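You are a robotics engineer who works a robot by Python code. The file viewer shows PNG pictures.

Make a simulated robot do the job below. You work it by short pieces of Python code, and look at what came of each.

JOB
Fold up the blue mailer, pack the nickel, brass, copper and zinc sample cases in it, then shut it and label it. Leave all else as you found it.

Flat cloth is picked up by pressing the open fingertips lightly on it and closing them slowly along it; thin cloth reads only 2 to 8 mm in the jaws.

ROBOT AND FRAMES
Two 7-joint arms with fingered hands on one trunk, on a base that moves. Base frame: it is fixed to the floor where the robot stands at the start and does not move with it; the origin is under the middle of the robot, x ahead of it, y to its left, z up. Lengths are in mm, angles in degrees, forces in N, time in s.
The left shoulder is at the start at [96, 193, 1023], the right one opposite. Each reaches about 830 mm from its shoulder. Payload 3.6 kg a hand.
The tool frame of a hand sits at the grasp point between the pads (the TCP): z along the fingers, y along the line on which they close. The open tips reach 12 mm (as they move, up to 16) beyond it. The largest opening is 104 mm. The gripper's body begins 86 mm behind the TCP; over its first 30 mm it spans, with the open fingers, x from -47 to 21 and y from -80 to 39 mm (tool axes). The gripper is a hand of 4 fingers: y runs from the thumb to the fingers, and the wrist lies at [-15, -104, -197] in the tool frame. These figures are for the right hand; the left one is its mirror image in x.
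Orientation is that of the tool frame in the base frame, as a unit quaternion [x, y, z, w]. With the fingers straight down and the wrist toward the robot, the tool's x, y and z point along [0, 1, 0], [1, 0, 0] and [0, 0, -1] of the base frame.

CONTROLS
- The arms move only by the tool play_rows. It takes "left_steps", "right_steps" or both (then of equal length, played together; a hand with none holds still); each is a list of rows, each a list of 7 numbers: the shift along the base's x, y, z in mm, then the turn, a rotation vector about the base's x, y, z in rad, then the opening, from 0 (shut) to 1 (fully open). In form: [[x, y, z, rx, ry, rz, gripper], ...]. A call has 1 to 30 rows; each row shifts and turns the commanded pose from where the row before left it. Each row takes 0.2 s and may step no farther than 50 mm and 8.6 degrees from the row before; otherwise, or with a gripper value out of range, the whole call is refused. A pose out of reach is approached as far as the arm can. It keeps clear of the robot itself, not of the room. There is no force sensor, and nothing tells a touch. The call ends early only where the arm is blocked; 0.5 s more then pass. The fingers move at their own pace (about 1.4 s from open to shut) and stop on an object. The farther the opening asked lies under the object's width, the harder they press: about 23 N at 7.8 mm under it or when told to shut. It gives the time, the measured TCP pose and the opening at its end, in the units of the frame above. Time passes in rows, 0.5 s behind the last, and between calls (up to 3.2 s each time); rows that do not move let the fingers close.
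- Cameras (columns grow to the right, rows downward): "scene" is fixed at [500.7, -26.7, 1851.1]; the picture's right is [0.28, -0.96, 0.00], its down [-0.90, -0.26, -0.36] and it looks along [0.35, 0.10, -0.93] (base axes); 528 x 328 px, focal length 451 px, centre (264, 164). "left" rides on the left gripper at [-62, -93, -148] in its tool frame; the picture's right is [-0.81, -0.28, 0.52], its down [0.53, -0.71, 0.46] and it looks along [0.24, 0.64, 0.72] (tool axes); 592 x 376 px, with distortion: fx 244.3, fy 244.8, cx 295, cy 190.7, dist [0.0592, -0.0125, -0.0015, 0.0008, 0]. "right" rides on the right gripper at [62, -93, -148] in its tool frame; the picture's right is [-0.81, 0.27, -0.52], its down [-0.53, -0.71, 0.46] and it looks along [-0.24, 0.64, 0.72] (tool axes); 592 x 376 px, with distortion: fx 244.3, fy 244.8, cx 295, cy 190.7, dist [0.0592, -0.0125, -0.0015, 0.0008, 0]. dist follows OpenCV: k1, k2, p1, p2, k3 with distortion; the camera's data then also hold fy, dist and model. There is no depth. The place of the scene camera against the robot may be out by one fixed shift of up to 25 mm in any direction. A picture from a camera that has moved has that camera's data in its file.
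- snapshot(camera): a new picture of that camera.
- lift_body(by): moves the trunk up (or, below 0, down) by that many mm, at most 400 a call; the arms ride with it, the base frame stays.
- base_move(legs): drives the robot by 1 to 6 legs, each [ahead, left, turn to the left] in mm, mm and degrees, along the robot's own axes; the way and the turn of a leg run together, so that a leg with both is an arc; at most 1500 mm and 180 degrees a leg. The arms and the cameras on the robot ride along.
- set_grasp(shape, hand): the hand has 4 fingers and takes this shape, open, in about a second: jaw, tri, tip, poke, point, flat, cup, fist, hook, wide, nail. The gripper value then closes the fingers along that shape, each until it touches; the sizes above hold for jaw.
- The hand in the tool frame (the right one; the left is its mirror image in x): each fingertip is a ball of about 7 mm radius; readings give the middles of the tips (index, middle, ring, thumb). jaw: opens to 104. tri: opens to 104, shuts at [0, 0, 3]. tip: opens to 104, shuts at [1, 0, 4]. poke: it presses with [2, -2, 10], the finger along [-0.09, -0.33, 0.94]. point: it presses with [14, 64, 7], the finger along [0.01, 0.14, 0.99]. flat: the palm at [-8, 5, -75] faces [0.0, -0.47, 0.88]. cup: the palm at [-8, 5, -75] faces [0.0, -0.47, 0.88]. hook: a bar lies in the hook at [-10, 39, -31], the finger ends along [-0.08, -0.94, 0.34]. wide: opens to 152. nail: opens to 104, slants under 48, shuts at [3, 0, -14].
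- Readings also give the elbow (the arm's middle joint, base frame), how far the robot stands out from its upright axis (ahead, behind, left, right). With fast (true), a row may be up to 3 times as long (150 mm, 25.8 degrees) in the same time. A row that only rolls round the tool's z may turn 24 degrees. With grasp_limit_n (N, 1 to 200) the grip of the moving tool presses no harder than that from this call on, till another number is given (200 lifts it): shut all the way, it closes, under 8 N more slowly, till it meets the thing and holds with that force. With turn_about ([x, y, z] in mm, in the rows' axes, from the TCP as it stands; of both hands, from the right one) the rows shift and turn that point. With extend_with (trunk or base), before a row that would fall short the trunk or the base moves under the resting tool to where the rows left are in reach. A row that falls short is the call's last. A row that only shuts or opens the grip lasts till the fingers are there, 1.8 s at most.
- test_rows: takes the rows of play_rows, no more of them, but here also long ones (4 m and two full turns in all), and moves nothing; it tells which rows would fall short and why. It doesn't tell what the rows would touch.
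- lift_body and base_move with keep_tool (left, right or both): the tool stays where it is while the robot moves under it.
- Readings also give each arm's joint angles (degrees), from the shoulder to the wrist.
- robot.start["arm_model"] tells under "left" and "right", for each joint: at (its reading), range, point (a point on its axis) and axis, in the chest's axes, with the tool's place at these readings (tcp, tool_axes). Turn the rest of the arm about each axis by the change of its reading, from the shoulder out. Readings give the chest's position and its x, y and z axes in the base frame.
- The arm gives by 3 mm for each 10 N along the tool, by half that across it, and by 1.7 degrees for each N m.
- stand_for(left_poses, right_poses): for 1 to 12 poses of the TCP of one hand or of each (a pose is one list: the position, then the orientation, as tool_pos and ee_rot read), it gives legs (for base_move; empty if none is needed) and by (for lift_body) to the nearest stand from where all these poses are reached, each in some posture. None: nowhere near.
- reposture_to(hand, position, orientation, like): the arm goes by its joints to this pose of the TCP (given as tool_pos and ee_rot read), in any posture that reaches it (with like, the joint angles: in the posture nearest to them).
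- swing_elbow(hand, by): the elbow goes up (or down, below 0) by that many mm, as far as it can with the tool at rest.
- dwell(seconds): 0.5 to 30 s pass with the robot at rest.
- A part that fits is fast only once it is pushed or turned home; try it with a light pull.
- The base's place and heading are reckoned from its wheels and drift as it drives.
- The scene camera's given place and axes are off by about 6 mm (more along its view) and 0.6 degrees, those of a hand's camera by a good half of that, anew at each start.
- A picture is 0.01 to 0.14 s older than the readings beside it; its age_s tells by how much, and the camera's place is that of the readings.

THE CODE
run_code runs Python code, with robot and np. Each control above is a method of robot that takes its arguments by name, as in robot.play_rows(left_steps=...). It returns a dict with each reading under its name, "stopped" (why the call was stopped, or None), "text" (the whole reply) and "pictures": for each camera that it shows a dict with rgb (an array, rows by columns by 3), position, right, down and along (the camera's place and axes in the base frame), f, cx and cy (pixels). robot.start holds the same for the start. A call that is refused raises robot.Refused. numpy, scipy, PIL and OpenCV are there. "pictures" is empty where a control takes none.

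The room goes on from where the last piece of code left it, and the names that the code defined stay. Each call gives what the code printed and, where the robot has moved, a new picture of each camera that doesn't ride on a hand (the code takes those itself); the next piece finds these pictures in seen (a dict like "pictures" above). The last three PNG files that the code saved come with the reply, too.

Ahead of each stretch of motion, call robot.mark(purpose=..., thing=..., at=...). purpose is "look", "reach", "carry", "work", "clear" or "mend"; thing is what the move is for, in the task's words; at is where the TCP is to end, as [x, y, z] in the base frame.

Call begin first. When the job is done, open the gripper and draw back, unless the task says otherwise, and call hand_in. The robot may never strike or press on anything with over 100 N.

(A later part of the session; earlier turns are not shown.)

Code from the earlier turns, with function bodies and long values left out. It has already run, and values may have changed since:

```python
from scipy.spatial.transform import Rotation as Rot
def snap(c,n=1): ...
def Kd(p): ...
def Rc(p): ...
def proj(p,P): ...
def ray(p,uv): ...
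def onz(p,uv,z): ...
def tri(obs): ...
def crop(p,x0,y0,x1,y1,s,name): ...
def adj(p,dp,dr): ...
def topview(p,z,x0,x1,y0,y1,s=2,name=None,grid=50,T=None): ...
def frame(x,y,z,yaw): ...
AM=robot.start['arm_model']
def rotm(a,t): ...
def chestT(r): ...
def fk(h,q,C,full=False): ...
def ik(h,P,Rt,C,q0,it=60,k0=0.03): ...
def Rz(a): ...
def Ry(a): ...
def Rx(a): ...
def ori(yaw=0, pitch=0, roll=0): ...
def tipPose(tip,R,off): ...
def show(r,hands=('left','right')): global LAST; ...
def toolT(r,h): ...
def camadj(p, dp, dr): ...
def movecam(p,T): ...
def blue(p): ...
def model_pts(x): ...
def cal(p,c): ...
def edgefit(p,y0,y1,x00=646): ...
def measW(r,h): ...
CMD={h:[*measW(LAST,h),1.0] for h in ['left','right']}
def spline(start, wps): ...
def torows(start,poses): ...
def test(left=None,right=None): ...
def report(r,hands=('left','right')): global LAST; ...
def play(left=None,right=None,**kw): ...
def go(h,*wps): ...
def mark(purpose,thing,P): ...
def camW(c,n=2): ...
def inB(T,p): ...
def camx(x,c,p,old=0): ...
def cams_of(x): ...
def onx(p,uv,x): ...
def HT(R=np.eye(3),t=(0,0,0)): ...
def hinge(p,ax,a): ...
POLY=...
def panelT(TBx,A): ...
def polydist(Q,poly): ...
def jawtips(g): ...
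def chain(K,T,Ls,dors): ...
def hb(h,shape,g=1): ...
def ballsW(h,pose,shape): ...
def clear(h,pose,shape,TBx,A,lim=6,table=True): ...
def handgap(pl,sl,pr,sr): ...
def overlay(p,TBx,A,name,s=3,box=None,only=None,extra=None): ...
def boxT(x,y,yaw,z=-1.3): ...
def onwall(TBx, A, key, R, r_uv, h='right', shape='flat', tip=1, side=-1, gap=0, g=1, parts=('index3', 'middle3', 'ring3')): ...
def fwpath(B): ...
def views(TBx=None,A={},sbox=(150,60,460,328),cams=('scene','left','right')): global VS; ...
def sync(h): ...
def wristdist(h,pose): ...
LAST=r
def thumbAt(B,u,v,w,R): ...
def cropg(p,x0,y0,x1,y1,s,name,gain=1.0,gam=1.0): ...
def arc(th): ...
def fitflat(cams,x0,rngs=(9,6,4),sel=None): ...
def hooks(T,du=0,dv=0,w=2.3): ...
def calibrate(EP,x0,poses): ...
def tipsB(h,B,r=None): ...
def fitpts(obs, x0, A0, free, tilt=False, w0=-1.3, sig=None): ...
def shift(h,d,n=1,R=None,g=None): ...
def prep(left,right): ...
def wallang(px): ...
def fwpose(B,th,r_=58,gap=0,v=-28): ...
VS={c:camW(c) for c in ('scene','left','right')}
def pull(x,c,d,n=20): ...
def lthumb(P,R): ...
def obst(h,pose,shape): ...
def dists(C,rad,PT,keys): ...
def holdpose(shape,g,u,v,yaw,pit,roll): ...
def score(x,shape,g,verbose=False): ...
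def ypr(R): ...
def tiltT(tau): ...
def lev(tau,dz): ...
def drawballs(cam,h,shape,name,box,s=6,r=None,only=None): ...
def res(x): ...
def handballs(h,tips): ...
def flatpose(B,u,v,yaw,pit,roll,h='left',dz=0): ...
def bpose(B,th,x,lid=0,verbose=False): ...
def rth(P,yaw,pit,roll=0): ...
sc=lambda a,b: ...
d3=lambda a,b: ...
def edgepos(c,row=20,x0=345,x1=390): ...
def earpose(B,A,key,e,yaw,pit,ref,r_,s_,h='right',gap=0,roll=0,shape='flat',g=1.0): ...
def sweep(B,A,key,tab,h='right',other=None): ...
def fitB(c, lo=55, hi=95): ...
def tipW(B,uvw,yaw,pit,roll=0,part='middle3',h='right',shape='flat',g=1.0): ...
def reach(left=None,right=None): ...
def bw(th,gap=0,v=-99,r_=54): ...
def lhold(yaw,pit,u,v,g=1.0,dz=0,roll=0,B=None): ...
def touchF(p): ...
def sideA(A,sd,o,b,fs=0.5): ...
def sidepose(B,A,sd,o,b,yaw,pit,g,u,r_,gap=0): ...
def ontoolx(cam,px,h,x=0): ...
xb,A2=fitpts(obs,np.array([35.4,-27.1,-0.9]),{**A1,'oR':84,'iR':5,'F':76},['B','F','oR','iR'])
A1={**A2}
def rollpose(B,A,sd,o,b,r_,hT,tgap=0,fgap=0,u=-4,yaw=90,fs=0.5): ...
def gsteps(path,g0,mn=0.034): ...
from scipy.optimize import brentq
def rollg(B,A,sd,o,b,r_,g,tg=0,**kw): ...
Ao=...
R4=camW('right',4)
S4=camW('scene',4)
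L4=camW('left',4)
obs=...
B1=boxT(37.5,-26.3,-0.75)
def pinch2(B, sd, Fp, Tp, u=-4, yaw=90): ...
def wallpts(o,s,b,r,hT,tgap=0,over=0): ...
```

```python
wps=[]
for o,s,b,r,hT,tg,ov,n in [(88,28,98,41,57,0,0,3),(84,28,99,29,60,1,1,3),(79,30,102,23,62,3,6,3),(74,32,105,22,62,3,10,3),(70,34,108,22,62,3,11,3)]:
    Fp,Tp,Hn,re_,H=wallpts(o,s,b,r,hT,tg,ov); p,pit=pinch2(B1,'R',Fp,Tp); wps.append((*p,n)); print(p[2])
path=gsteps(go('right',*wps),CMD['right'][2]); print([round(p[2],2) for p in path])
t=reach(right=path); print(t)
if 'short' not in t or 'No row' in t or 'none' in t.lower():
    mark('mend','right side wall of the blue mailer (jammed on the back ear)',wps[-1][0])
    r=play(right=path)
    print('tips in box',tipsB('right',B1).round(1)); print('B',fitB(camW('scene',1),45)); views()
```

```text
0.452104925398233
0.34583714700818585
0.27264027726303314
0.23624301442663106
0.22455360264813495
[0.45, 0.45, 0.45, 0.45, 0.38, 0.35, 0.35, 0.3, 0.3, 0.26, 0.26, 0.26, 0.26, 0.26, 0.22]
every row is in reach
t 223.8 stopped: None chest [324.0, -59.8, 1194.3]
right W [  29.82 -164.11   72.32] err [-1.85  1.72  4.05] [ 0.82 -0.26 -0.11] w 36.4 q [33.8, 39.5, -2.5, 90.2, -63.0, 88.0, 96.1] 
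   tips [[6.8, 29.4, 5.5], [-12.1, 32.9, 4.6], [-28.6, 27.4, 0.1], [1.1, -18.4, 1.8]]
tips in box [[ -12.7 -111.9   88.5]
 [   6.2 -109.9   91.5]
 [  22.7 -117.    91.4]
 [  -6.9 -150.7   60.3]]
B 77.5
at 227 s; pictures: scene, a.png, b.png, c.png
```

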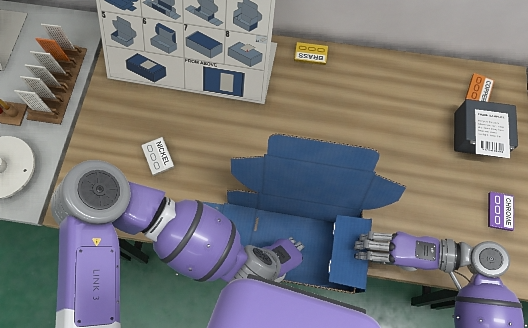

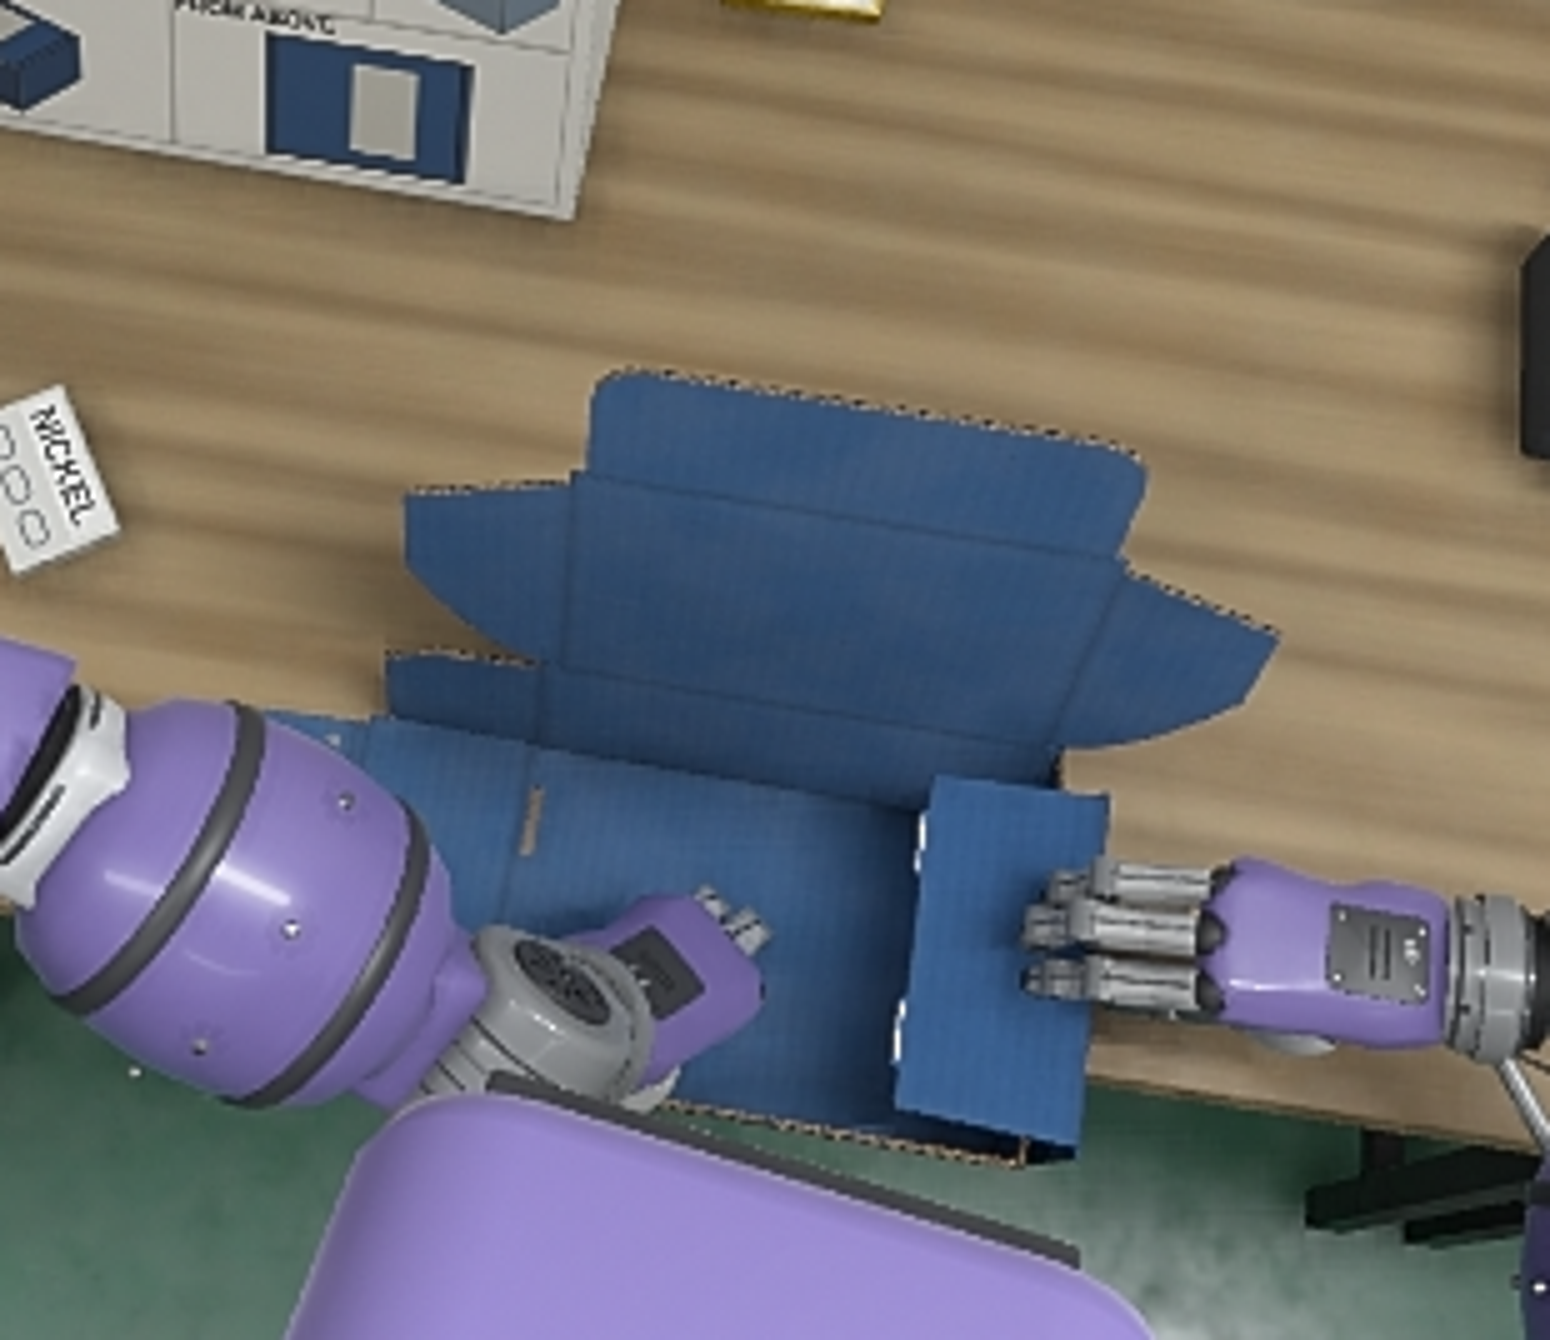

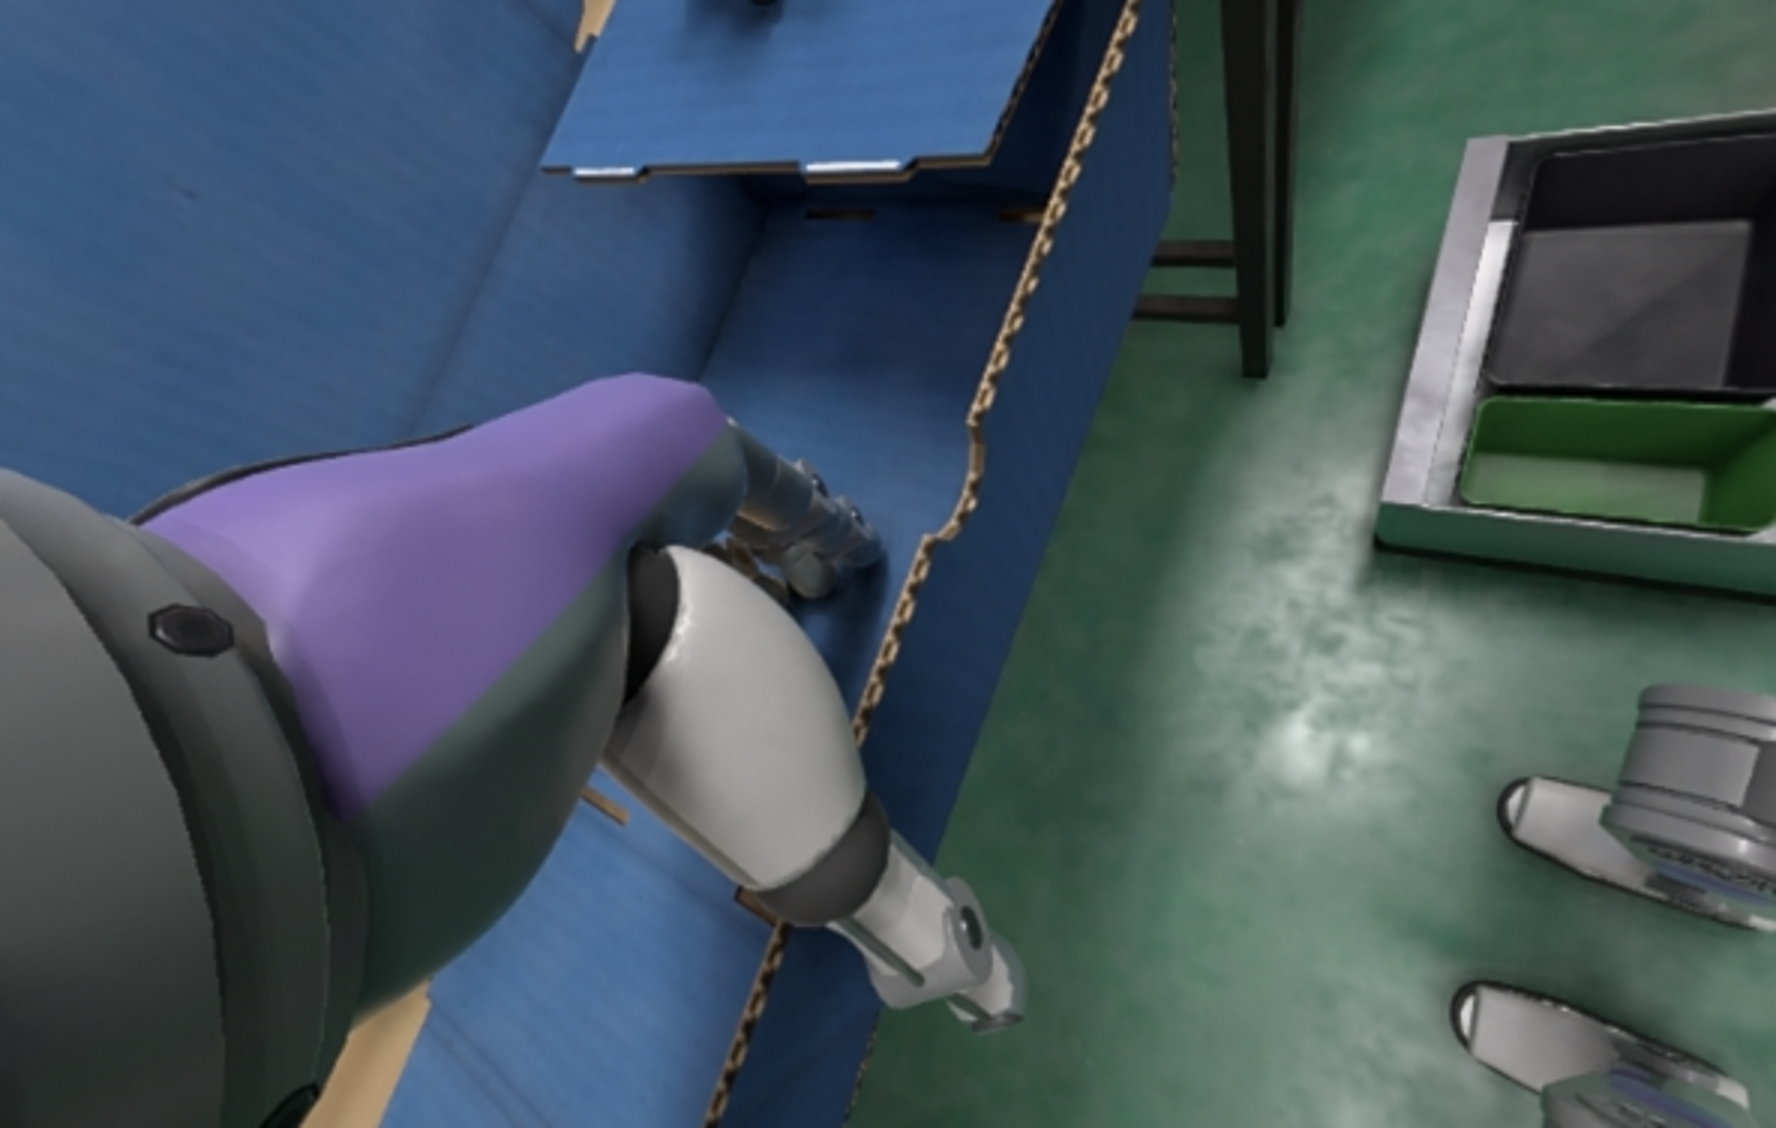

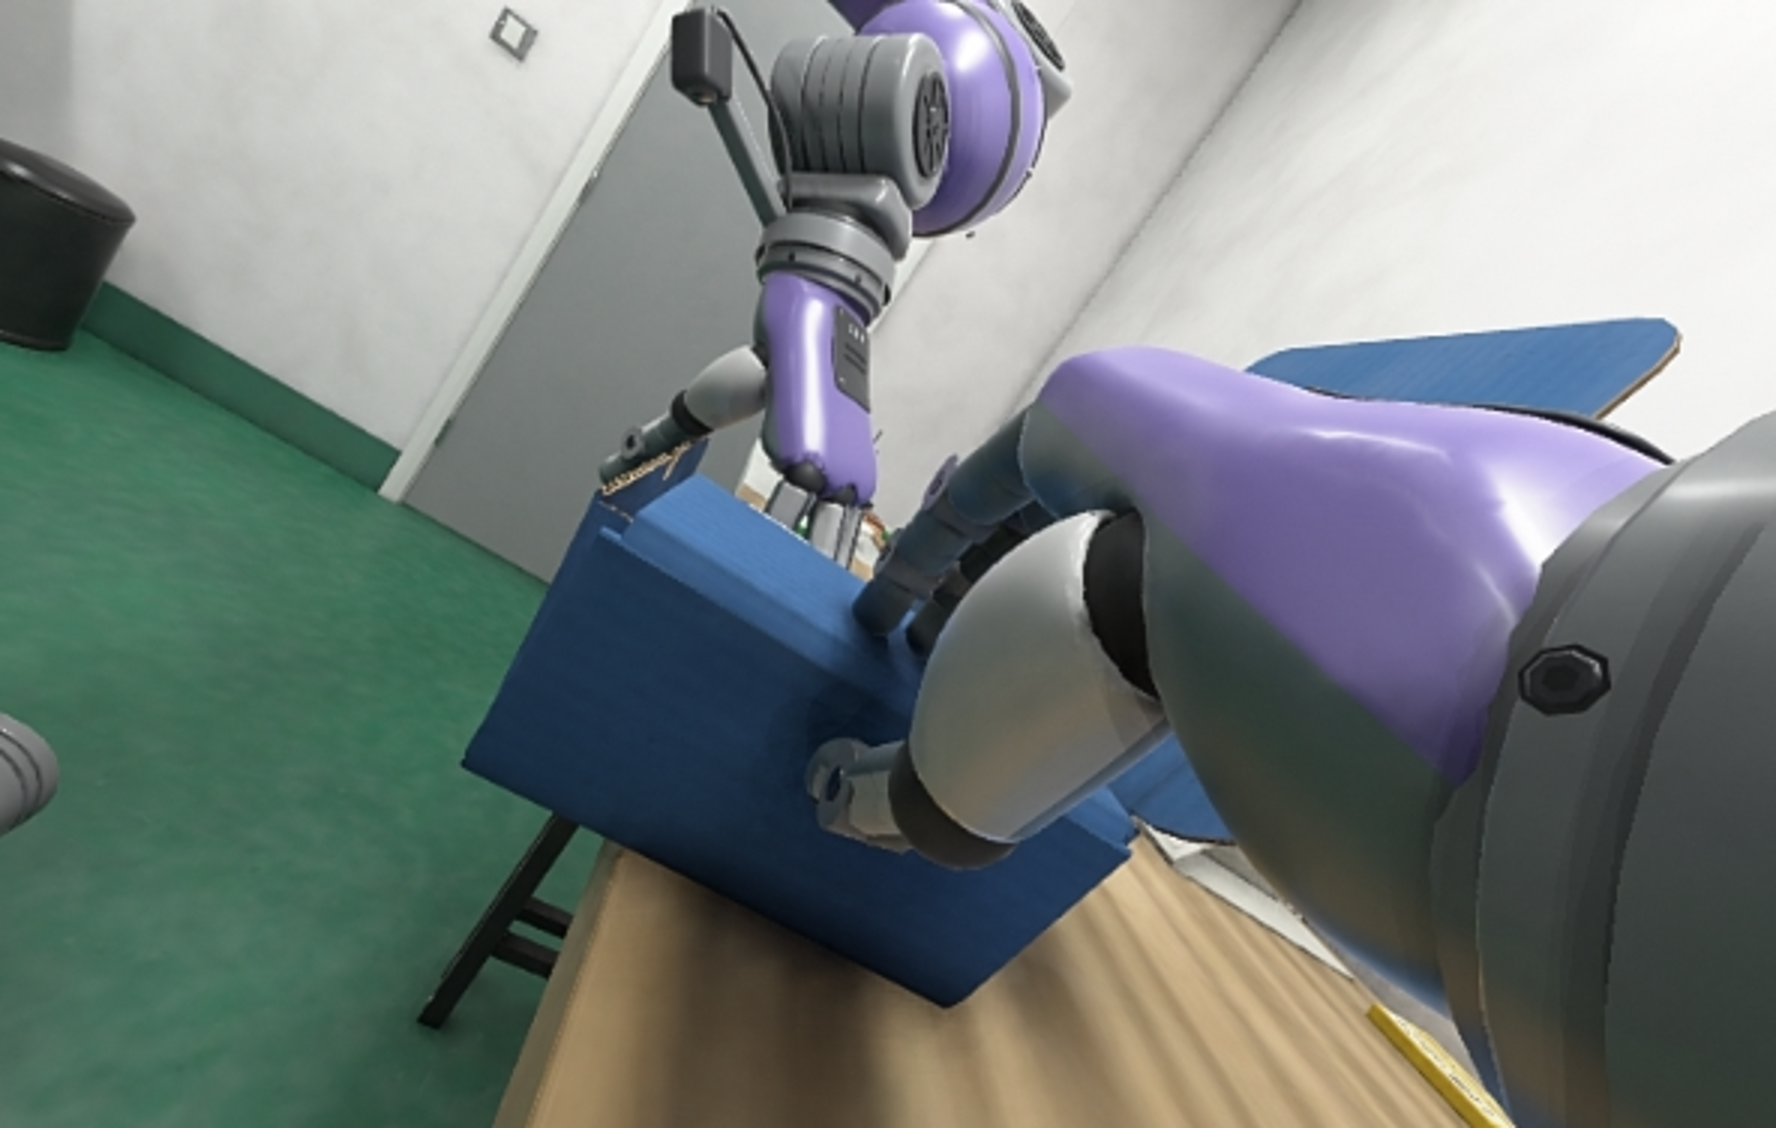

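```python
o_,nm_=hb('right','jaw',0.85)
for k in dict.fromkeys(nm_): print(k,o_[nm_==k][[0,-1]].round(0).tolist())
print(AM['right']['range'])
def tf(B,h,Tp,Ip,zd,fi=0,g=None):
    # pose from the thumb-tip centre and one fingertip centre (box frame), tool z as near zd as it can be
    Tp=np.array(Tp,float); d=np.array(Ip,float)-Tp; m=np.array([1 if h=='right' else -1,1,1])
    L=lambda g:(jawtips(g)[fi]-jawtips(g)[3])*m
    if g is None:
        n=np.linalg.norm(d); g=1.0 if np.linalg.norm(L(1))<=n else (0.0 if np.linalg.norm(L(0))>=n else brentq(lambda g:np.linalg.norm(L(g))-n,0,1))
    def fr(a,b):
        a=a/np.linalg.norm(a); b=b-a*(a@b); b/=np.linalg.norm(b); return np.c_[a,b,np.cross(a,b)]
    R=fr(d,np.array(zd,float))@fr(L(g),np.array([0,0,1.])).T
    return (inB(B,Tp-R@(jawtips(g)[3]*m)),B[:3,:3]@R,float(g))
def info(h,p,A,shape='jaw',lim=12,B=None):
    B=B1 if B is None else B
    w=p[0]+p[1]@np.array([-15 if h=='right' else 15,-104,-197.])
    return f"P{p[0].round(0)} g{p[2]:.2f} wr{w.round(0)} wd{wristdist(h,p)} {clear(h,p,shape,B,A,lim=lim)} {obst(h,p,shape)}"
Ac=sideA({**A1,'B':89,'lid':1},'R',90,62,0.3)
for zd in [(0.3,0.9,-0.3),(0.15,0.9,-0.45),(0.1,0.8,-0.6)]:
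  for Tp,Ip in [((0,-128.5,60),(88,-140,112)),((0,-128.5,60),(88,-132,100)),((10,-128.5,60),(88,-145,115))]:
    p=tf(B1,'right',Tp,Ip,zd); print(zd,Tp,Ip,info('right',p,Ac))
cropg(VS['left'],170,0,420,120,6,'a.png',gain=1.6,gam=0.7)
```

```text
index1 [[13.0, 18.0, -85.0, 11.0], [9.0, 45.0, -44.0, 10.0]]
index2 [[9.0, 45.0, -44.0, 10.0], [7.0, 52.0, -13.0, 8.0]]
index3 [[7.0, 52.0, -13.0, 8.0], [6.0, 50.0, 5.0, 7.0]]
palm [[11.0, 12.0, -89.0, 15.0], [-29.0, -58.0, -137.0, 22.0]]
middle1 [[-10.0, 24.0, -88.0, 11.0], [-11.0, 59.0, -43.0, 10.0]]
middle2 [[-11.0, 59.0, -43.0, 10.0], [-11.0, 59.0, -12.0, 8.0]]
middle3 [[-11.0, 59.0, -12.0, 8.0], [-11.0, 51.0, 5.0, 7.0]]
ring1 [[-33.0, 18.0, -85.0, 11.0], [-30.0, 54.0, -48.0, 10.0]]
ring2 [[-30.0, 54.0, -48.0, 10.0], [-28.0, 58.0, -17.0, 8.0]]
ring3 [[-28.0, 58.0, -17.0, 8.0], [-28.0, 52.0, 0.0, 7.0]]
thball [[1.0, -33.0, -74.0, 20.0], [1.0, -38.0, -67.0, 19.0]]
th1 [[0.0, -22.0, -92.0, 14.0], [3.0, -51.0, -46.0, 13.0]]
th2 [[3.0, -51.0, -46.0, 12.0], [2.0, -55.0, -20.0, 11.0]]
th3 [[2.0, -55.0, -20.0, 10.0], [-0.0, -51.0, 3.0, 8.0]]
wrist [[-15.0, -68.0, -149.0, 37.0], [-15.0, -104.0, -197.0, 52.0]]
cam [[62.0, -97.0, -155.0, 19.0], [55.0, -100.0, -165.0, 10.0]]
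[[-66.0, 170.0], [-23.0, 147.0], [-147.0, 147.0], [2.0, 144.0], [-164.0, 164.0], [-115.0, 115.0], [-172.0, 172.0]]
(0.3, 0.9, -0.3) (0, -128.5, 60) (88, -140, 112) P[  80. -166.   84.] g0.86 wr[ -69. -333.   82.] wd418 {'eFR': (7.6, 'th3', 'out'), 'eBR': (6.6, 'th3', 'out'), 'oR': (0.0, 'th3', 'out'), 'sR': (11.7, 'th3', 'out'), 'dR': (-7.6, 'index2', 'out')} {}
(0.3, 0.9, -0.3) (0, -128.5, 60) (88, -132, 100) P[  80. -162.   78.] g0.80 wr[ -55. -339.   96.] wd419 {'eFR': (7.6, 'th3', 'out'), 'eBR': (6.6, 'th3', 'out'), 'oR': (0.0, 'th3', 'out'), 'sR': (11.7, 'th3', 'out'), 'dR': (-5.6, 'index2', 'out')} {}
(0.3, 0.9, -0.3) (10, -128.5, 60) (88, -145, 115) P[  85. -169.   85.] g0.80 wr[ -72. -327.   68.] wd424 {'eBR': (4.9, 'th3', 'out'), 'oR': (0.0, 'th3', 'out'), 'sR': (11.7, 'th3', 'out'), 'dR': (-5.5, 'index2', 'out')} {}
(0.15, 0.9, -0.45) (0, -128.5, 60) (88, -140, 112) P[  80. -166.   84.] g0.86 wr[ -73. -328.   92.] wd406 {'eFR': (7.6, 'th3', 'out'), 'eBR': (6.6, 'th3', 'out'), 'oR': (-0.0, 'th3', 'out'), 'sR': (11.7, 'th3', 'out'), 'dR': (-8.5, 'index2', 'in')} {}
(0.15, 0.9, -0.45) (0, -128.5, 60) (88, -132, 100) P[  80. -162.   78.] g0.80 wr[ -60. -333.  108.] wd405 {'eFR': (7.6, 'th3', 'out'), 'eBR': (6.6, 'th3', 'out'), 'oR': (-0.0, 'th3', 'out'), 'sR': (11.7, 'th3', 'out'), 'dR': (-6.7, 'index2', 'out')} {}
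(0.15, 0.9, -0.45) (10, -128.5, 60) (88, -145, 115) P[  84. -169.   85.] g0.80 wr[ -77. -323.   76.] wd414 {'eBR': (4.9, 'th3', 'out'), 'oR': (0.0, 'th3', 'out'), 'sR': (11.7, 'th3', 'out'), 'dR': (-5.9, 'index2', 'out')} {}
(0.1, 0.8, -0.6) (0, -128.5, 60) (88, -140, 112) P[  79. -166.   85.] g0.86 wr[ -85. -313.  115.] wd377 {'eFR': (7.6, 'th3', 'out'), 'eBR': (6.6, 'th3', 'out'), 'oR': (-0.0, 'th3', 'out'), 'sR': (11.2, 'th3', 'out'), 'dR': (-8.2, 'index2', 'in')} {}
(0.1, 0.8, -0.6) (0, -128.5, 60) (88, -132, 100) P[  80. -162.   79.] g0.80 wr[ -71. -318.  132.] wd376 {'eFR': (7.6, 'th3', 'out'), 'eBR': (6.6, 'th3', 'out'), 'oR': (0.0, 'th3', 'out'), 'sR': (10.8, 'th3', 'out'), 'dR': (-9.0, 'index2', 'in')} {}
(0.1, 0.8, -0.6) (10, -128.5, 60) (88, -145, 115) P[  84. -169.   86.] g0.80 wr[ -90. -308.   99.] wd384 {'eBR': (4.9, 'th3', 'out'), 'oR': (0.0, 'th3', 'out'), 'sR': (11.5, 'th3', 'out'), 'dR': (-7.6, 'index2', 'in')} {}
at 227 s; pictures: a.png
```

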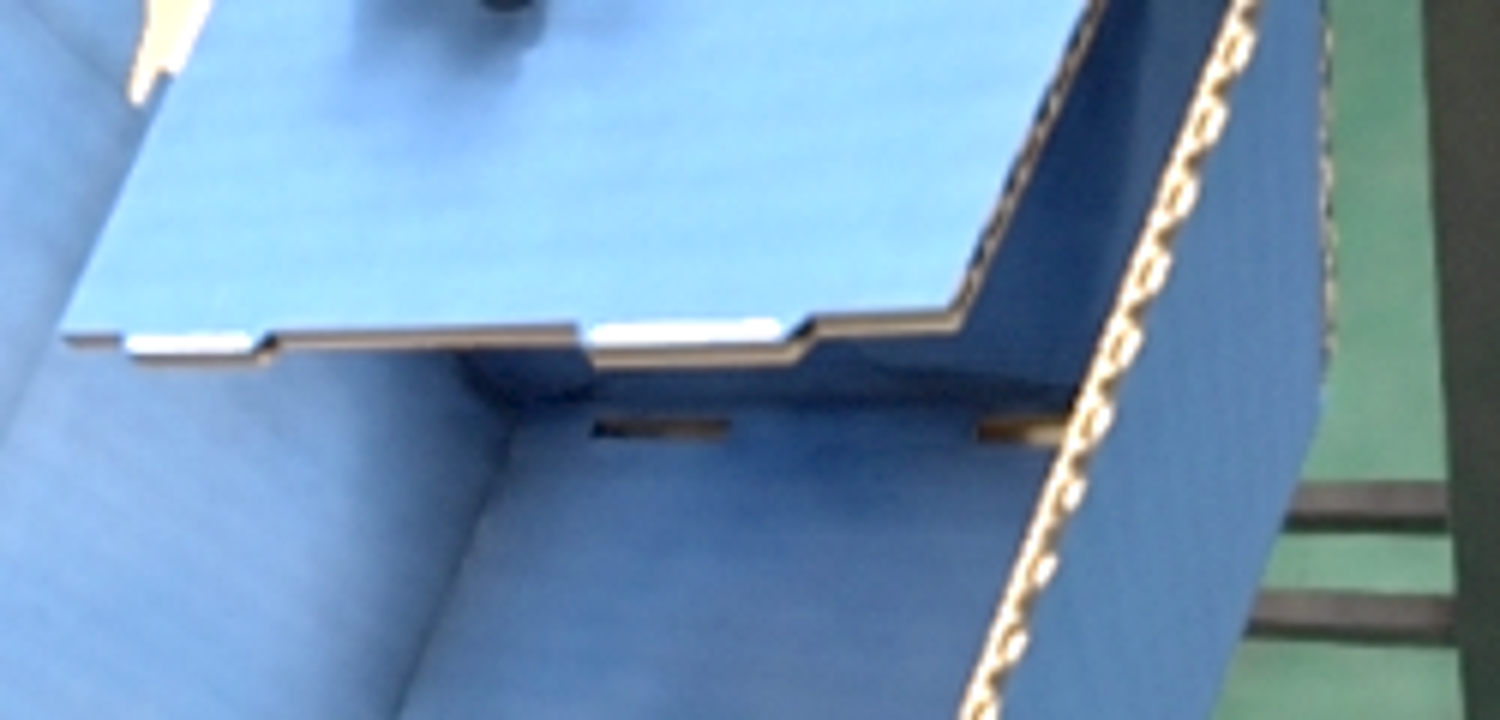

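```python
from scipy.optimize import minimize
def tpose(B,h,Tp,R,g):
    m=np.array([1 if h=='right' else -1,1,1]); return (inB(B,np.array(Tp,float)-R@(jawtips(g)[3]*m)),B[:3,:3]@R,float(g))
Tc=np.array([0,-128.5,63.])
pc=tf(B1,'right',Tc,Tc+[86.5,26,0],(-0.25,0.85,-0.5)); Rcup=B1[:3,:3].T@pc[1]; gcup=pc[2]
print(ypr(Rcup),info('right',pc,Ac))
Fp,Tp,*_=wallpts(90,20,70,42,63); pe,pit=pinch2(B1,'R',Fp,Tp,u=0); Rend=B1[:3,:3].T@pe[1]; gend=pe[2]; print(pit,info('right',pe,sideA(Ac,'R',90,70,.3)))
PTs=[panelT(B1,sideA(Ac,'R',90,b,.3)) for b in (55,70)]
def swing(x,n=(3,3,3,3)):
    Rs=[ori(*x[0:3]),ori(*x[4:7]),ori(*x[8:11]),Rend]; gs=[x[3],x[7],x[11],gend]
    sp=spline([np.zeros(3),Rcup,gcup],[(np.zeros(3),R,g,k) for R,g,k in zip(Rs,gs,n)])
    return [(R,g) for _,R,g in sp]
def cost(x,verbose=False):
    c=0; Rp,gp=Rcup,gcup; S=swing(x)
    for k,(R,g) in enumerate(S):
        p=tpose(B1,'right',Tc,R,g); C,rad,nm=ballsW('right',p,'jaw'); nt=~np.isin(nm,['th3'])
        want=7 if 1<=k<len(S)-2 else (2 if k<1 else -20)
        d=dists(C,rad,PTs[1],('oR','sR','iR','dR','lid','B','eBR')); d['i2']=dists(C,rad,PTs[0],('iR',))['iR']
        th=np.char.startswith(nm.astype(str),'th')
        for key,v in d.items():
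            wv=np.where(th,3.0,want if key!='i2' or k<len(S)-4 else -20); wv=np.where(nt,wv,-20)
            c+=(np.maximum(wv-v,0)**2).sum()*0.3
        low=(C[:,2]-rad).min(); c+=max(25-low,0)**2*0.3
        c+=np.degrees(Rot.from_matrix(R@Rp.T).magnitude())**2*0.1+((g-gp)*60)**2*0.1; Rp,gp=R,g
        if verbose: print(k,ypr(R),round(low),info('right',p,sideA(Ac,'R',90,70,.3),lim=9))
    return c
x0=np.array([-5,0,62,.72, 15,15,50,.5, 55,40,25,.45])
res=minimize(cost,x0,method='Powell',options=dict(maxfev=1500,xtol=0.05,ftol=1e-3)); xs=res.x; print(res.fun,xs.round(2)); cost(xs,True)
```

```text
[ 8.7 -6.2 60.4] P[  81. -147.   62.] g0.74 wr[  26. -344.  151.] wd443 {'B': (-0.6, 'index3', 'out'), 'lid': (6.6, 'index3', 'out'), 'eFR': (7.8, 'th3', 'out'), 'eBR': (4.0, 'middle3', 'in'), 'oR': (-0.0, 'th3', 'out'), 'sR': (9.0, 'th3', 'out'), 'dR': (3.9, 'index1', 'out')} {}
42.78730113171111 P[  36. -134.   87.] g0.48 wr[  48. -344.  161.] wd455 {'eFR': (8.0, 'th3', 'out'), 'eBR': (6.8, 'th3', 'out'), 'oR': (-0.0, 'th3', 'out'), 'sR': (9.1, 'th3', 'out'), 'iR': (-0.0, 'middle3', 'out')} {}
182.1774569140033 [-4.82  3.49 58.87  0.72 13.44 30.98 49.3   0.41 43.5  47.52 24.18  0.44]
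0 [ 3.  -5.  60.1] 29 P[  81. -153.   62.] g0.73 wr[   2. -342.  151.] wd424 {'B': (1.3, 'index3', 'out'), 'eFR': (7.8, 'th3', 'out'), 'eBR': (2.9, 'index3', 'in'), 'oR': (0.0, 'th3', 'out'), 'dR': (7.4, 'index1', 'out')} {}
1 [-3.2 -1.5 59.5] 31 P[  81. -160.   63.] g0.73 wr[ -30. -333.  152.] wd397 {'B': (7.2, 'index3', 'out'), 'eFR': (7.6, 'th3', 'out'), 'eBR': (7.1, 'th3', 'out'), 'oR': (0.0, 'th3', 'out'), 'sR': (8.9, 'th3', 'out')} {}
2 [-4.8  3.5 58.9] 36 P[  79. -165.   66.] g0.72 wr[ -52. -323.  151.] wd378 {'eFR': (7.8, 'th3', 'out'), 'eBR': (6.9, 'th3', 'out'), 'oR': (-0.0, 'th3', 'out'), 'sR': (8.7, 'th3', 'out')} {}
3 [-0.2 11.4 57.3] 42 P[  73. -165.   69.] g0.62 wr[ -70. -316.  149.] wd365 {'eFR': (7.7, 'th3', 'out'), 'eBR': (7.0, 'th3', 'out'), 'oR': (-0.0, 'th3', 'out'), 'sR': (8.4, 'th3', 'out'), 'dR': (6.3, 'index3', 'in')} {}
4 [ 6.7 21.6 53.9] 49 P[  67. -165.   72.] g0.51 wr[ -88. -308.  145.] wd352 {'eFR': (8.1, 'th3', 'out'), 'eBR': (6.8, 'th3', 'out'), 'oR': (0.0, 'th3', 'out'), 'sR': (8.2, 'th3', 'out'), 'dR': (6.0, 'index2', 'in')} {}
5 [13.4 31.  49.3] 54 P[  61. -164.   74.] g0.41 wr[-104. -300.  138.] wd345 {'eFR': (7.3, 'th3', 'out'), 'eBR': (6.8, 'th3', 'out'), 'oR': (0.1, 'th3', 'out'), 'sR': (8.1, 'th3', 'out')} {}
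6 [22.1 38.8 42.5] 54 P[  60. -161.   78.] g0.42 wr[-105. -302.  133.] wd348 {'eFR': (7.1, 'th3', 'out'), 'eBR': (6.9, 'th3', 'out'), 'oR': (0.0, 'th3', 'out'), 'sR': (7.5, 'index3', 'out'), 'iR': (7.7, 'index3', 'out')} {}
7 [32.7 44.2 33.3] 54 P[  58. -156.   82.] g0.43 wr[ -95. -311.  131.] wd359 {'eFR': (7.7, 'th3', 'out'), 'eBR': (6.8, 'th3', 'out'), 'oR': (-0.0, 'th3', 'out'), 'sR': (7.7, 'middle3', 'out'), 'iR': (7.9, 'index3', 'out'), 'dR': (7.0, 'ring2', 'in')} {}
8 [43.5 47.5 24.2] 54 P[  56. -151.   85.] g0.44 wr[ -78. -324.  131.] wd375 {'eFR': (7.9, 'th3', 'out'), 'eBR': (6.8, 'th3', 'out'), 'oR': (-0.0, 'th3', 'out'), 'sR': (7.5, 'middle3', 'out'), 'iR': (6.6, 'middle3', 'out'), 'dR': (6.8, 'ring2', 'in')} {}
9 [58.7 48.7 14.7] 54 P[  50. -144.   87.] g0.46 wr[ -41. -342.  134.] wd404 {'eFR': (7.8, 'th3', 'out'), 'eBR': (7.0, 'th3', 'out'), 'oR': (0.1, 'th3', 'out'), 'iR': (6.9, 'middle3', 'out')} {}
10 [77.1 46.1  5.3] 54 P[  42. -137.   88.] g0.47 wr[  12. -350.  148.] wd436 {'eFR': (7.8, 'th3', 'out'), 'eBR': (6.8, 'th3', 'out'), 'oR': (-0.1, 'th3', 'out'), 'sR': (8.9, 'th3', 'out'), 'iR': (3.2, 'middle3', 'out')} {}
11 [90.  42.8  0. ] 54 P[  36. -134.   87.] g0.48 wr[  48. -344.  161.] wd455 {'eFR': (7.8, 'th3', 'out'), 'eBR': (6.9, 'th3', 'out'), 'oR': (-0.0, 'th3', 'out'), 'iR': (-0.0, 'middle3', 'out')} {}
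at 227 s; pictures: none, as the robot has not moved
```

```python
cR=camW('right',3); cL=VS['left']; cS=VS['scene']
cropg(cR,180,140,280,215,14,'a.png',gain=1.7,gam=0.8)
cropg(cR,345,245,415,305,16,'b.png',gain=1.7,gam=0.8)
cropg(cL,290,0,400,70,12,'c.png',gain=1.7,gam=0.7)
```

```text
at 230 s; pictures: a.png, b.png, c.png
```

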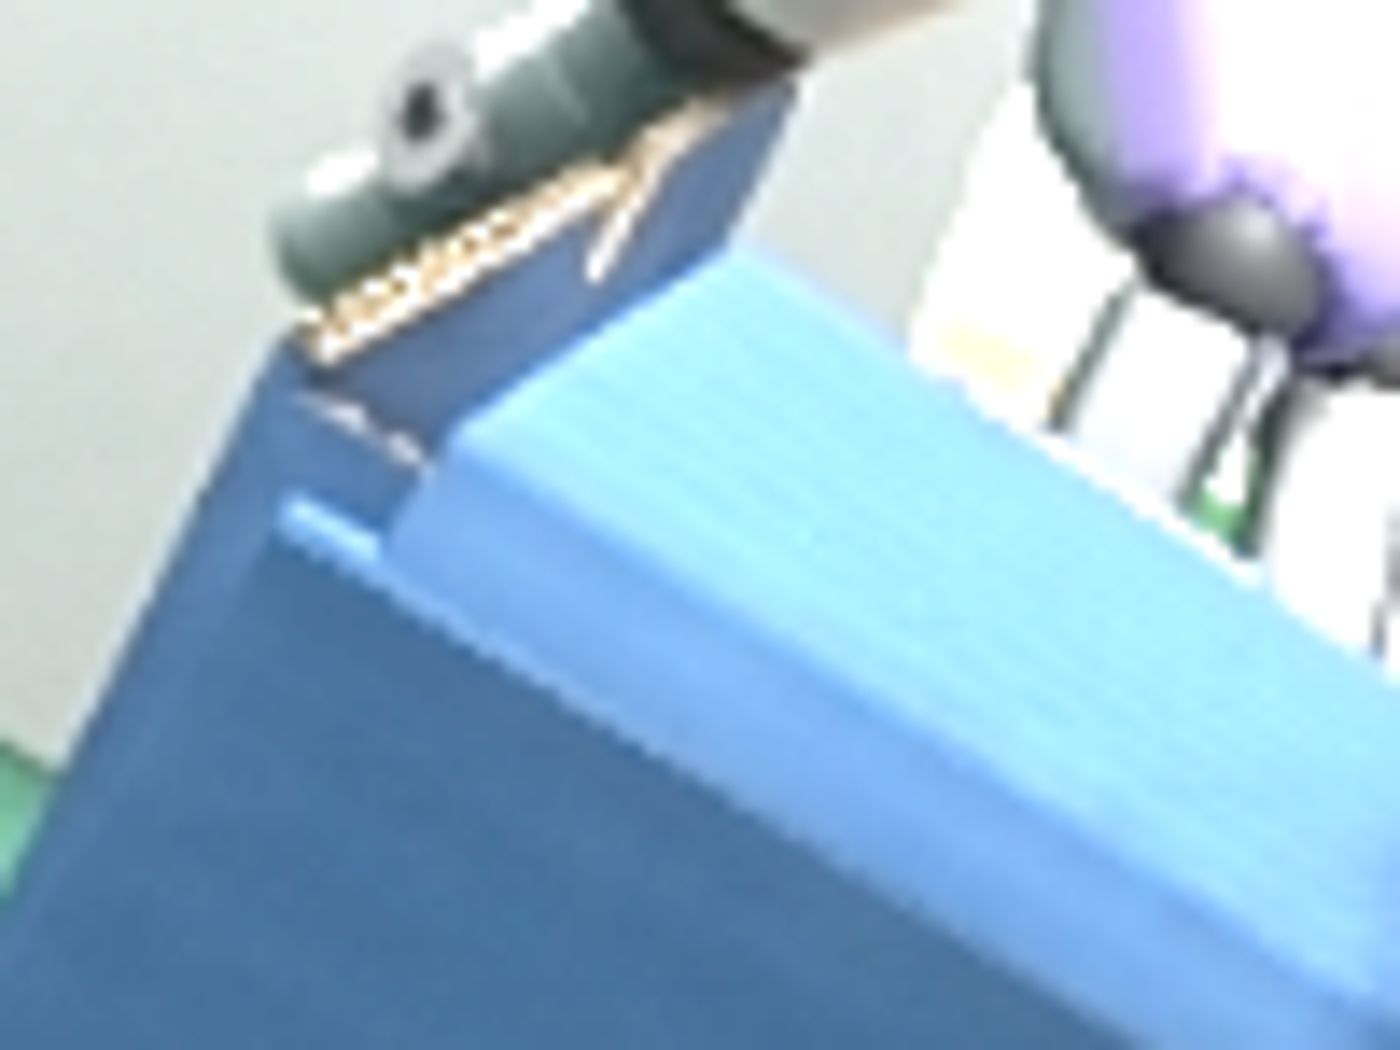

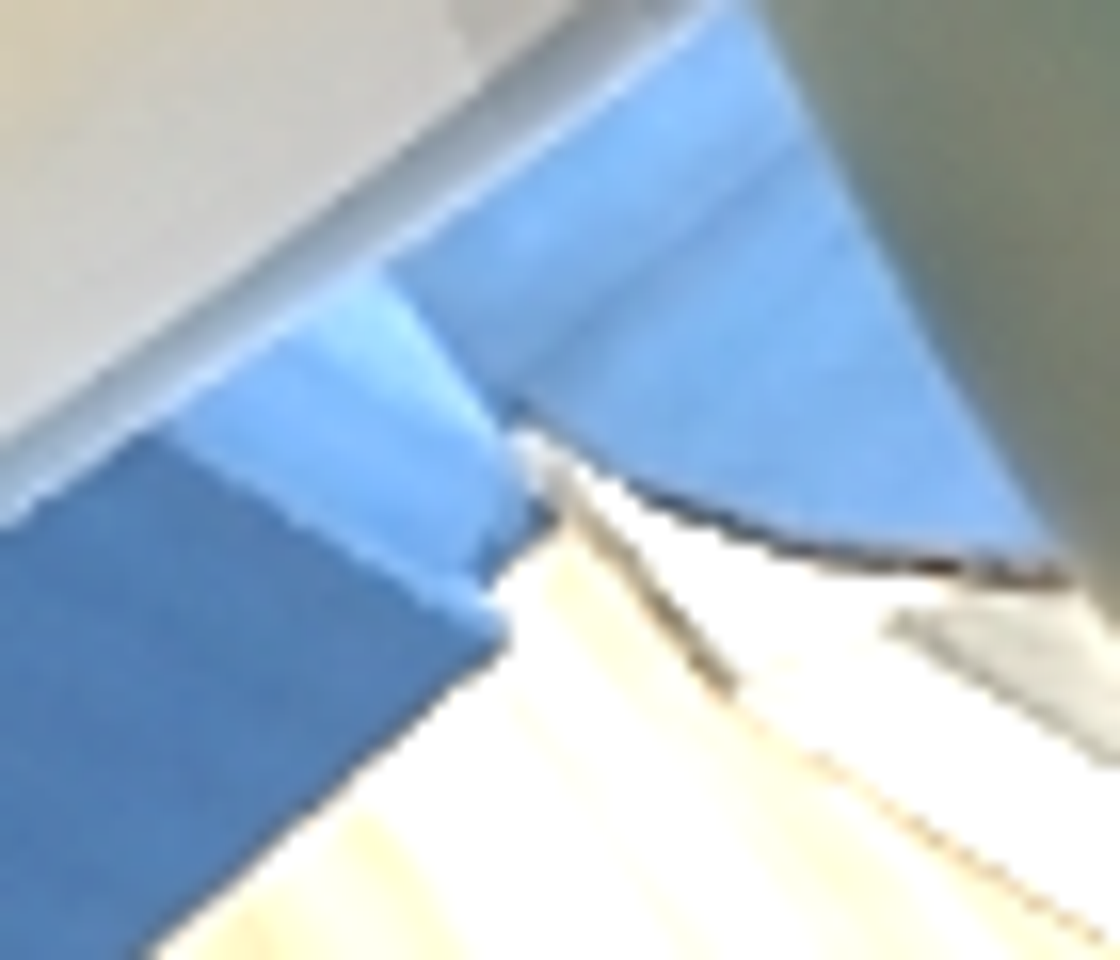

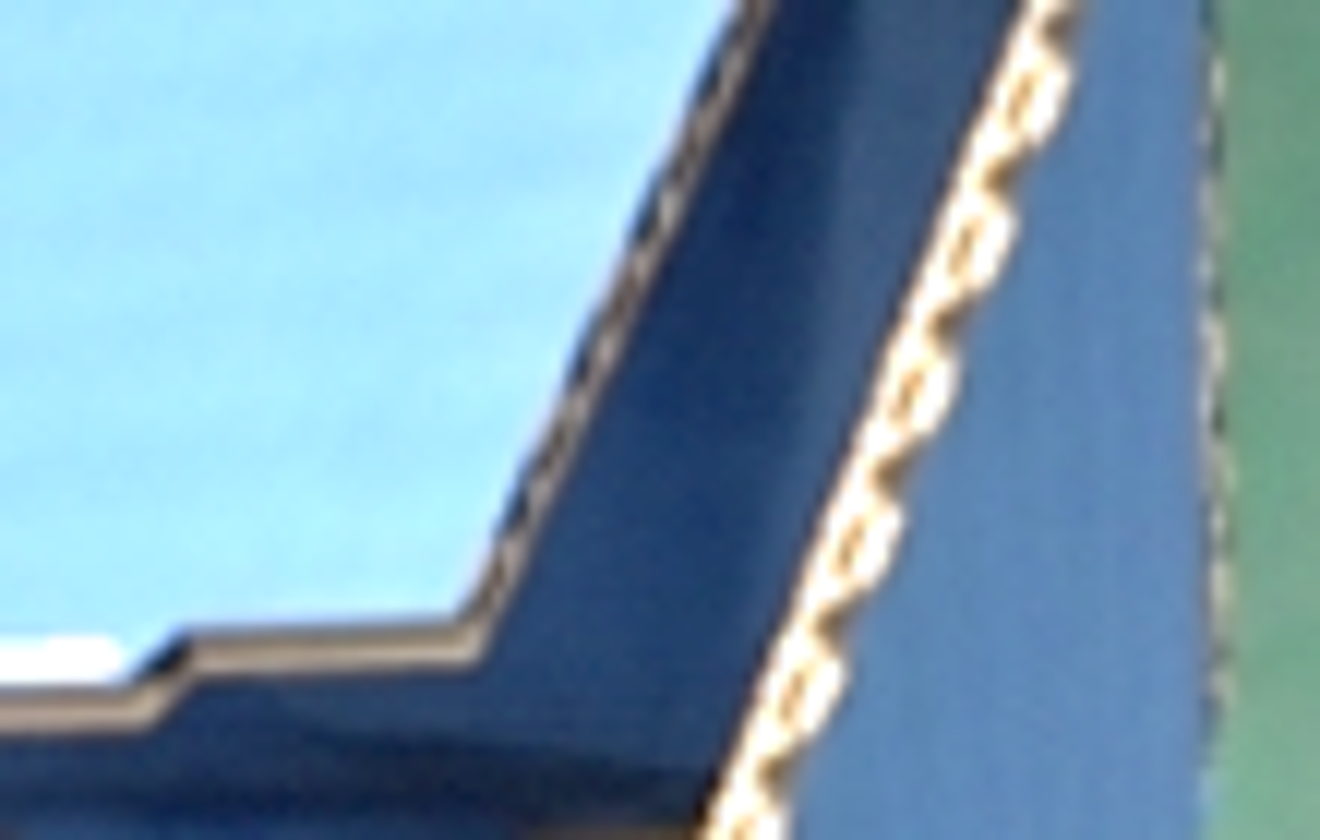

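```python
for s in (0,20,40,60,80):
    PT=panelT(B1,{**A1,'oR':73,'sR':s,'iR':106-s})
    pts=[inB(PT['oR'],[-78.5,-119,-1.5]),inB(PT['oR'],[-78.5,-196.5,-1.5]),inB(PT['oR'],[-75,-196.5,-1.5]),inB(PT['sR'],[-75,-196.5,-1.5]),inB(PT['sR'],[-75,-203,-1.5]),inB(PT['iR'],[-75,-203,-1.5]),inB(PT['iR'],[-71,-279,-1.5])]
    print(s,((proj(cR,pts)-[180,140])*14).round(0).tolist())
```

```text
0 [[-420.0, 1596.0], [217.0, 540.0], [289.0, 583.0], [289.0, 583.0], [353.0, 477.0], [384.0, 436.0], [699.0, 262.0]]
20 [[-420.0, 1596.0], [217.0, 540.0], [289.0, 583.0], [294.0, 574.0], [374.0, 454.0], [398.0, 423.0], [706.0, 255.0]]
40 [[-420.0, 1596.0], [217.0, 540.0], [289.0, 583.0], [301.0, 564.0], [385.0, 445.0], [402.0, 424.0], [706.0, 257.0]]
60 [[-420.0, 1596.0], [217.0, 540.0], [289.0, 583.0], [308.0, 555.0], [386.0, 452.0], [397.0, 439.0], [699.0, 269.0]]
80 [[-420.0, 1596.0], [217.0, 540.0], [289.0, 583.0], [314.0, 548.0], [377.0, 471.0], [382.0, 466.0], [688.0, 289.0]]
at 230 s; pictures: none, as the robot has not moved
```

```python
Rnow=B1[:3,:3].T@CMD['right'][1]
def slerpR(Ra,Rb,t): return Rot.from_rotvec(Rot.from_matrix(Rb@Ra.T).as_rotvec()*t).as_matrix()@Ra
wps=[(*tpose(B1,'right',(0,-178,76),slerpR(Rnow,Rcup,0.2),0.33),3),
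     (*tpose(B1,'right',(14,-188,72),slerpR(Rnow,Rcup,0.7),0.6),5),
     (*tpose(B1,'right',(21,-165,63),Rcup,gcup),4),
     (*tpose(B1,'right',(21,-135,63),Rcup,gcup),4),
     (*tpose(B1,'right',(0,-133,63),Rcup,gcup),4),
     (*tpose(B1,'right',(0,-123.5,63),Rcup,gcup),3)]
path=gsteps(go('right',*wps),CMD['right'][2])
for k,p in enumerate(path[:17]): print(k,info('right',p,sideA({**A1,'B':77.5},'R',64,62,.45),lim=8))
print(reach(right=path))
```

```text
0 P[  34. -173.   77.] g0.26 wr[  43. -379.  161.] wd466 {'oR': (0.5, 'th3', 'out'), 'sR': (2.2, 'th3', 'out'), 'iR': (-8.5, 'middle2', 'out')} {}
1 P[  38. -182.   88.] g0.29 wr[  43. -390.  169.] wd466 {'sR': (7.8, 'th3', 'out'), 'iR': (-7.0, 'index3', 'in')} {}
2 P[  43. -189.   93.] g0.33 wr[  42. -398.  173.] wd468 {'iR': (-0.9, 'middle3', 'out')} {}
3 P[  49. -193.   93.] g0.38 wr[  42. -402.  170.] wd471 {'iR': (0.8, 'middle3', 'out')} {}
4 P[  57. -195.   92.] g0.44 wr[  42. -405.  168.] wd474 {'iR': (1.5, 'middle3', 'out')} {}
5 P[  66. -198.   90.] g0.49 wr[  43. -406.  166.] wd476 {'sR': (7.0, 'ring3', 'out'), 'iR': (1.5, 'middle3', 'out')} {}
6 P[  75. -199.   87.] g0.55 wr[  44. -407.  164.] wd478 {'sR': (7.2, 'ring3', 'out'), 'iR': (0.5, 'middle3', 'out'), 'dR': (3.0, 'middle1', 'in')} {}
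7 P[  82. -200.   84.] g0.60 wr[  45. -405.  163.] wd478 {'sR': (4.8, 'middle3', 'out'), 'iR': (0.5, 'index3', 'out'), 'dR': (5.0, 'middle2', 'in')} {}
8 P[  89. -198.   79.] g0.63 wr[  45. -402.  161.] wd478 {'oR': (7.7, 'middle3', 'out'), 'iR': (3.9, 'index3', 'out'), 'dR': (2.6, 'index2', 'in')} {}
9 P[  95. -195.   72.] g0.67 wr[  45. -395.  156.] wd477 {} {}
10 P[  99. -190.   65.] g0.70 wr[  46. -388.  153.] wd475 {} {}
11 P[ 101. -184.   62.] g0.74 wr[  46. -381.  151.] wd474 {'oR': (4.2, 'th3', 'out'), 'sR': (4.5, 'th3', 'out')} {}
12 P[ 102. -177.   62.] g0.74 wr[  46. -374.  151.] wd471 {'oR': (-2.4, 'th3', 'out'), 'sR': (-0.6, 'th3', 'out'), 'iR': (5.2, 'th3', 'out')} {}
13 P[ 102. -167.   62.] g0.74 wr[  46. -364.  151.] wd467 {'oR': (-8.1, 'th3', 'out'), 'sR': (-6.4, 'th3', 'out'), 'iR': (-1.0, 'th3', 'out')} {}
14 P[ 102. -159.   62.] g0.74 wr[  46. -356.  151.] wd463 {'B': (7.2, 'index3', 'out'), 'oR': (-7.9, 'th3', 'in'), 'sR': (-9.3, 'th3', 'in'), 'iR': (-6.7, 'th2', 'out')} {}
15 P[ 102. -154.   62.] g0.74 wr[  47. -351.  151.] wd461 {'B': (7.2, 'index3', 'out'), 'oR': (-5.0, 'th3', 'in'), 'sR': (-11.0, 'th2', 'out'), 'iR': (-10.4, 'th2', 'out'), 'dR': (5.5, 'index1', 'out')} {}
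16 P[  99. -153.   62.] g0.74 wr[  43. -350.  151.] wd459 {'B': (3.9, 'index3', 'out'), 'lid': (7.7, 'index3', 'out'), 'eBR': (7.0, 'index3', 'in'), 'oR': (-5.0, 'th2', 'in'), 'sR': (-11.0, 'th2', 'out'), 'iR': (-10.8, 'th2', 'out'), 'dR': (3.5, 'index1', 'out')} {}
every row is in reach
at 232 s; pictures: scene
```

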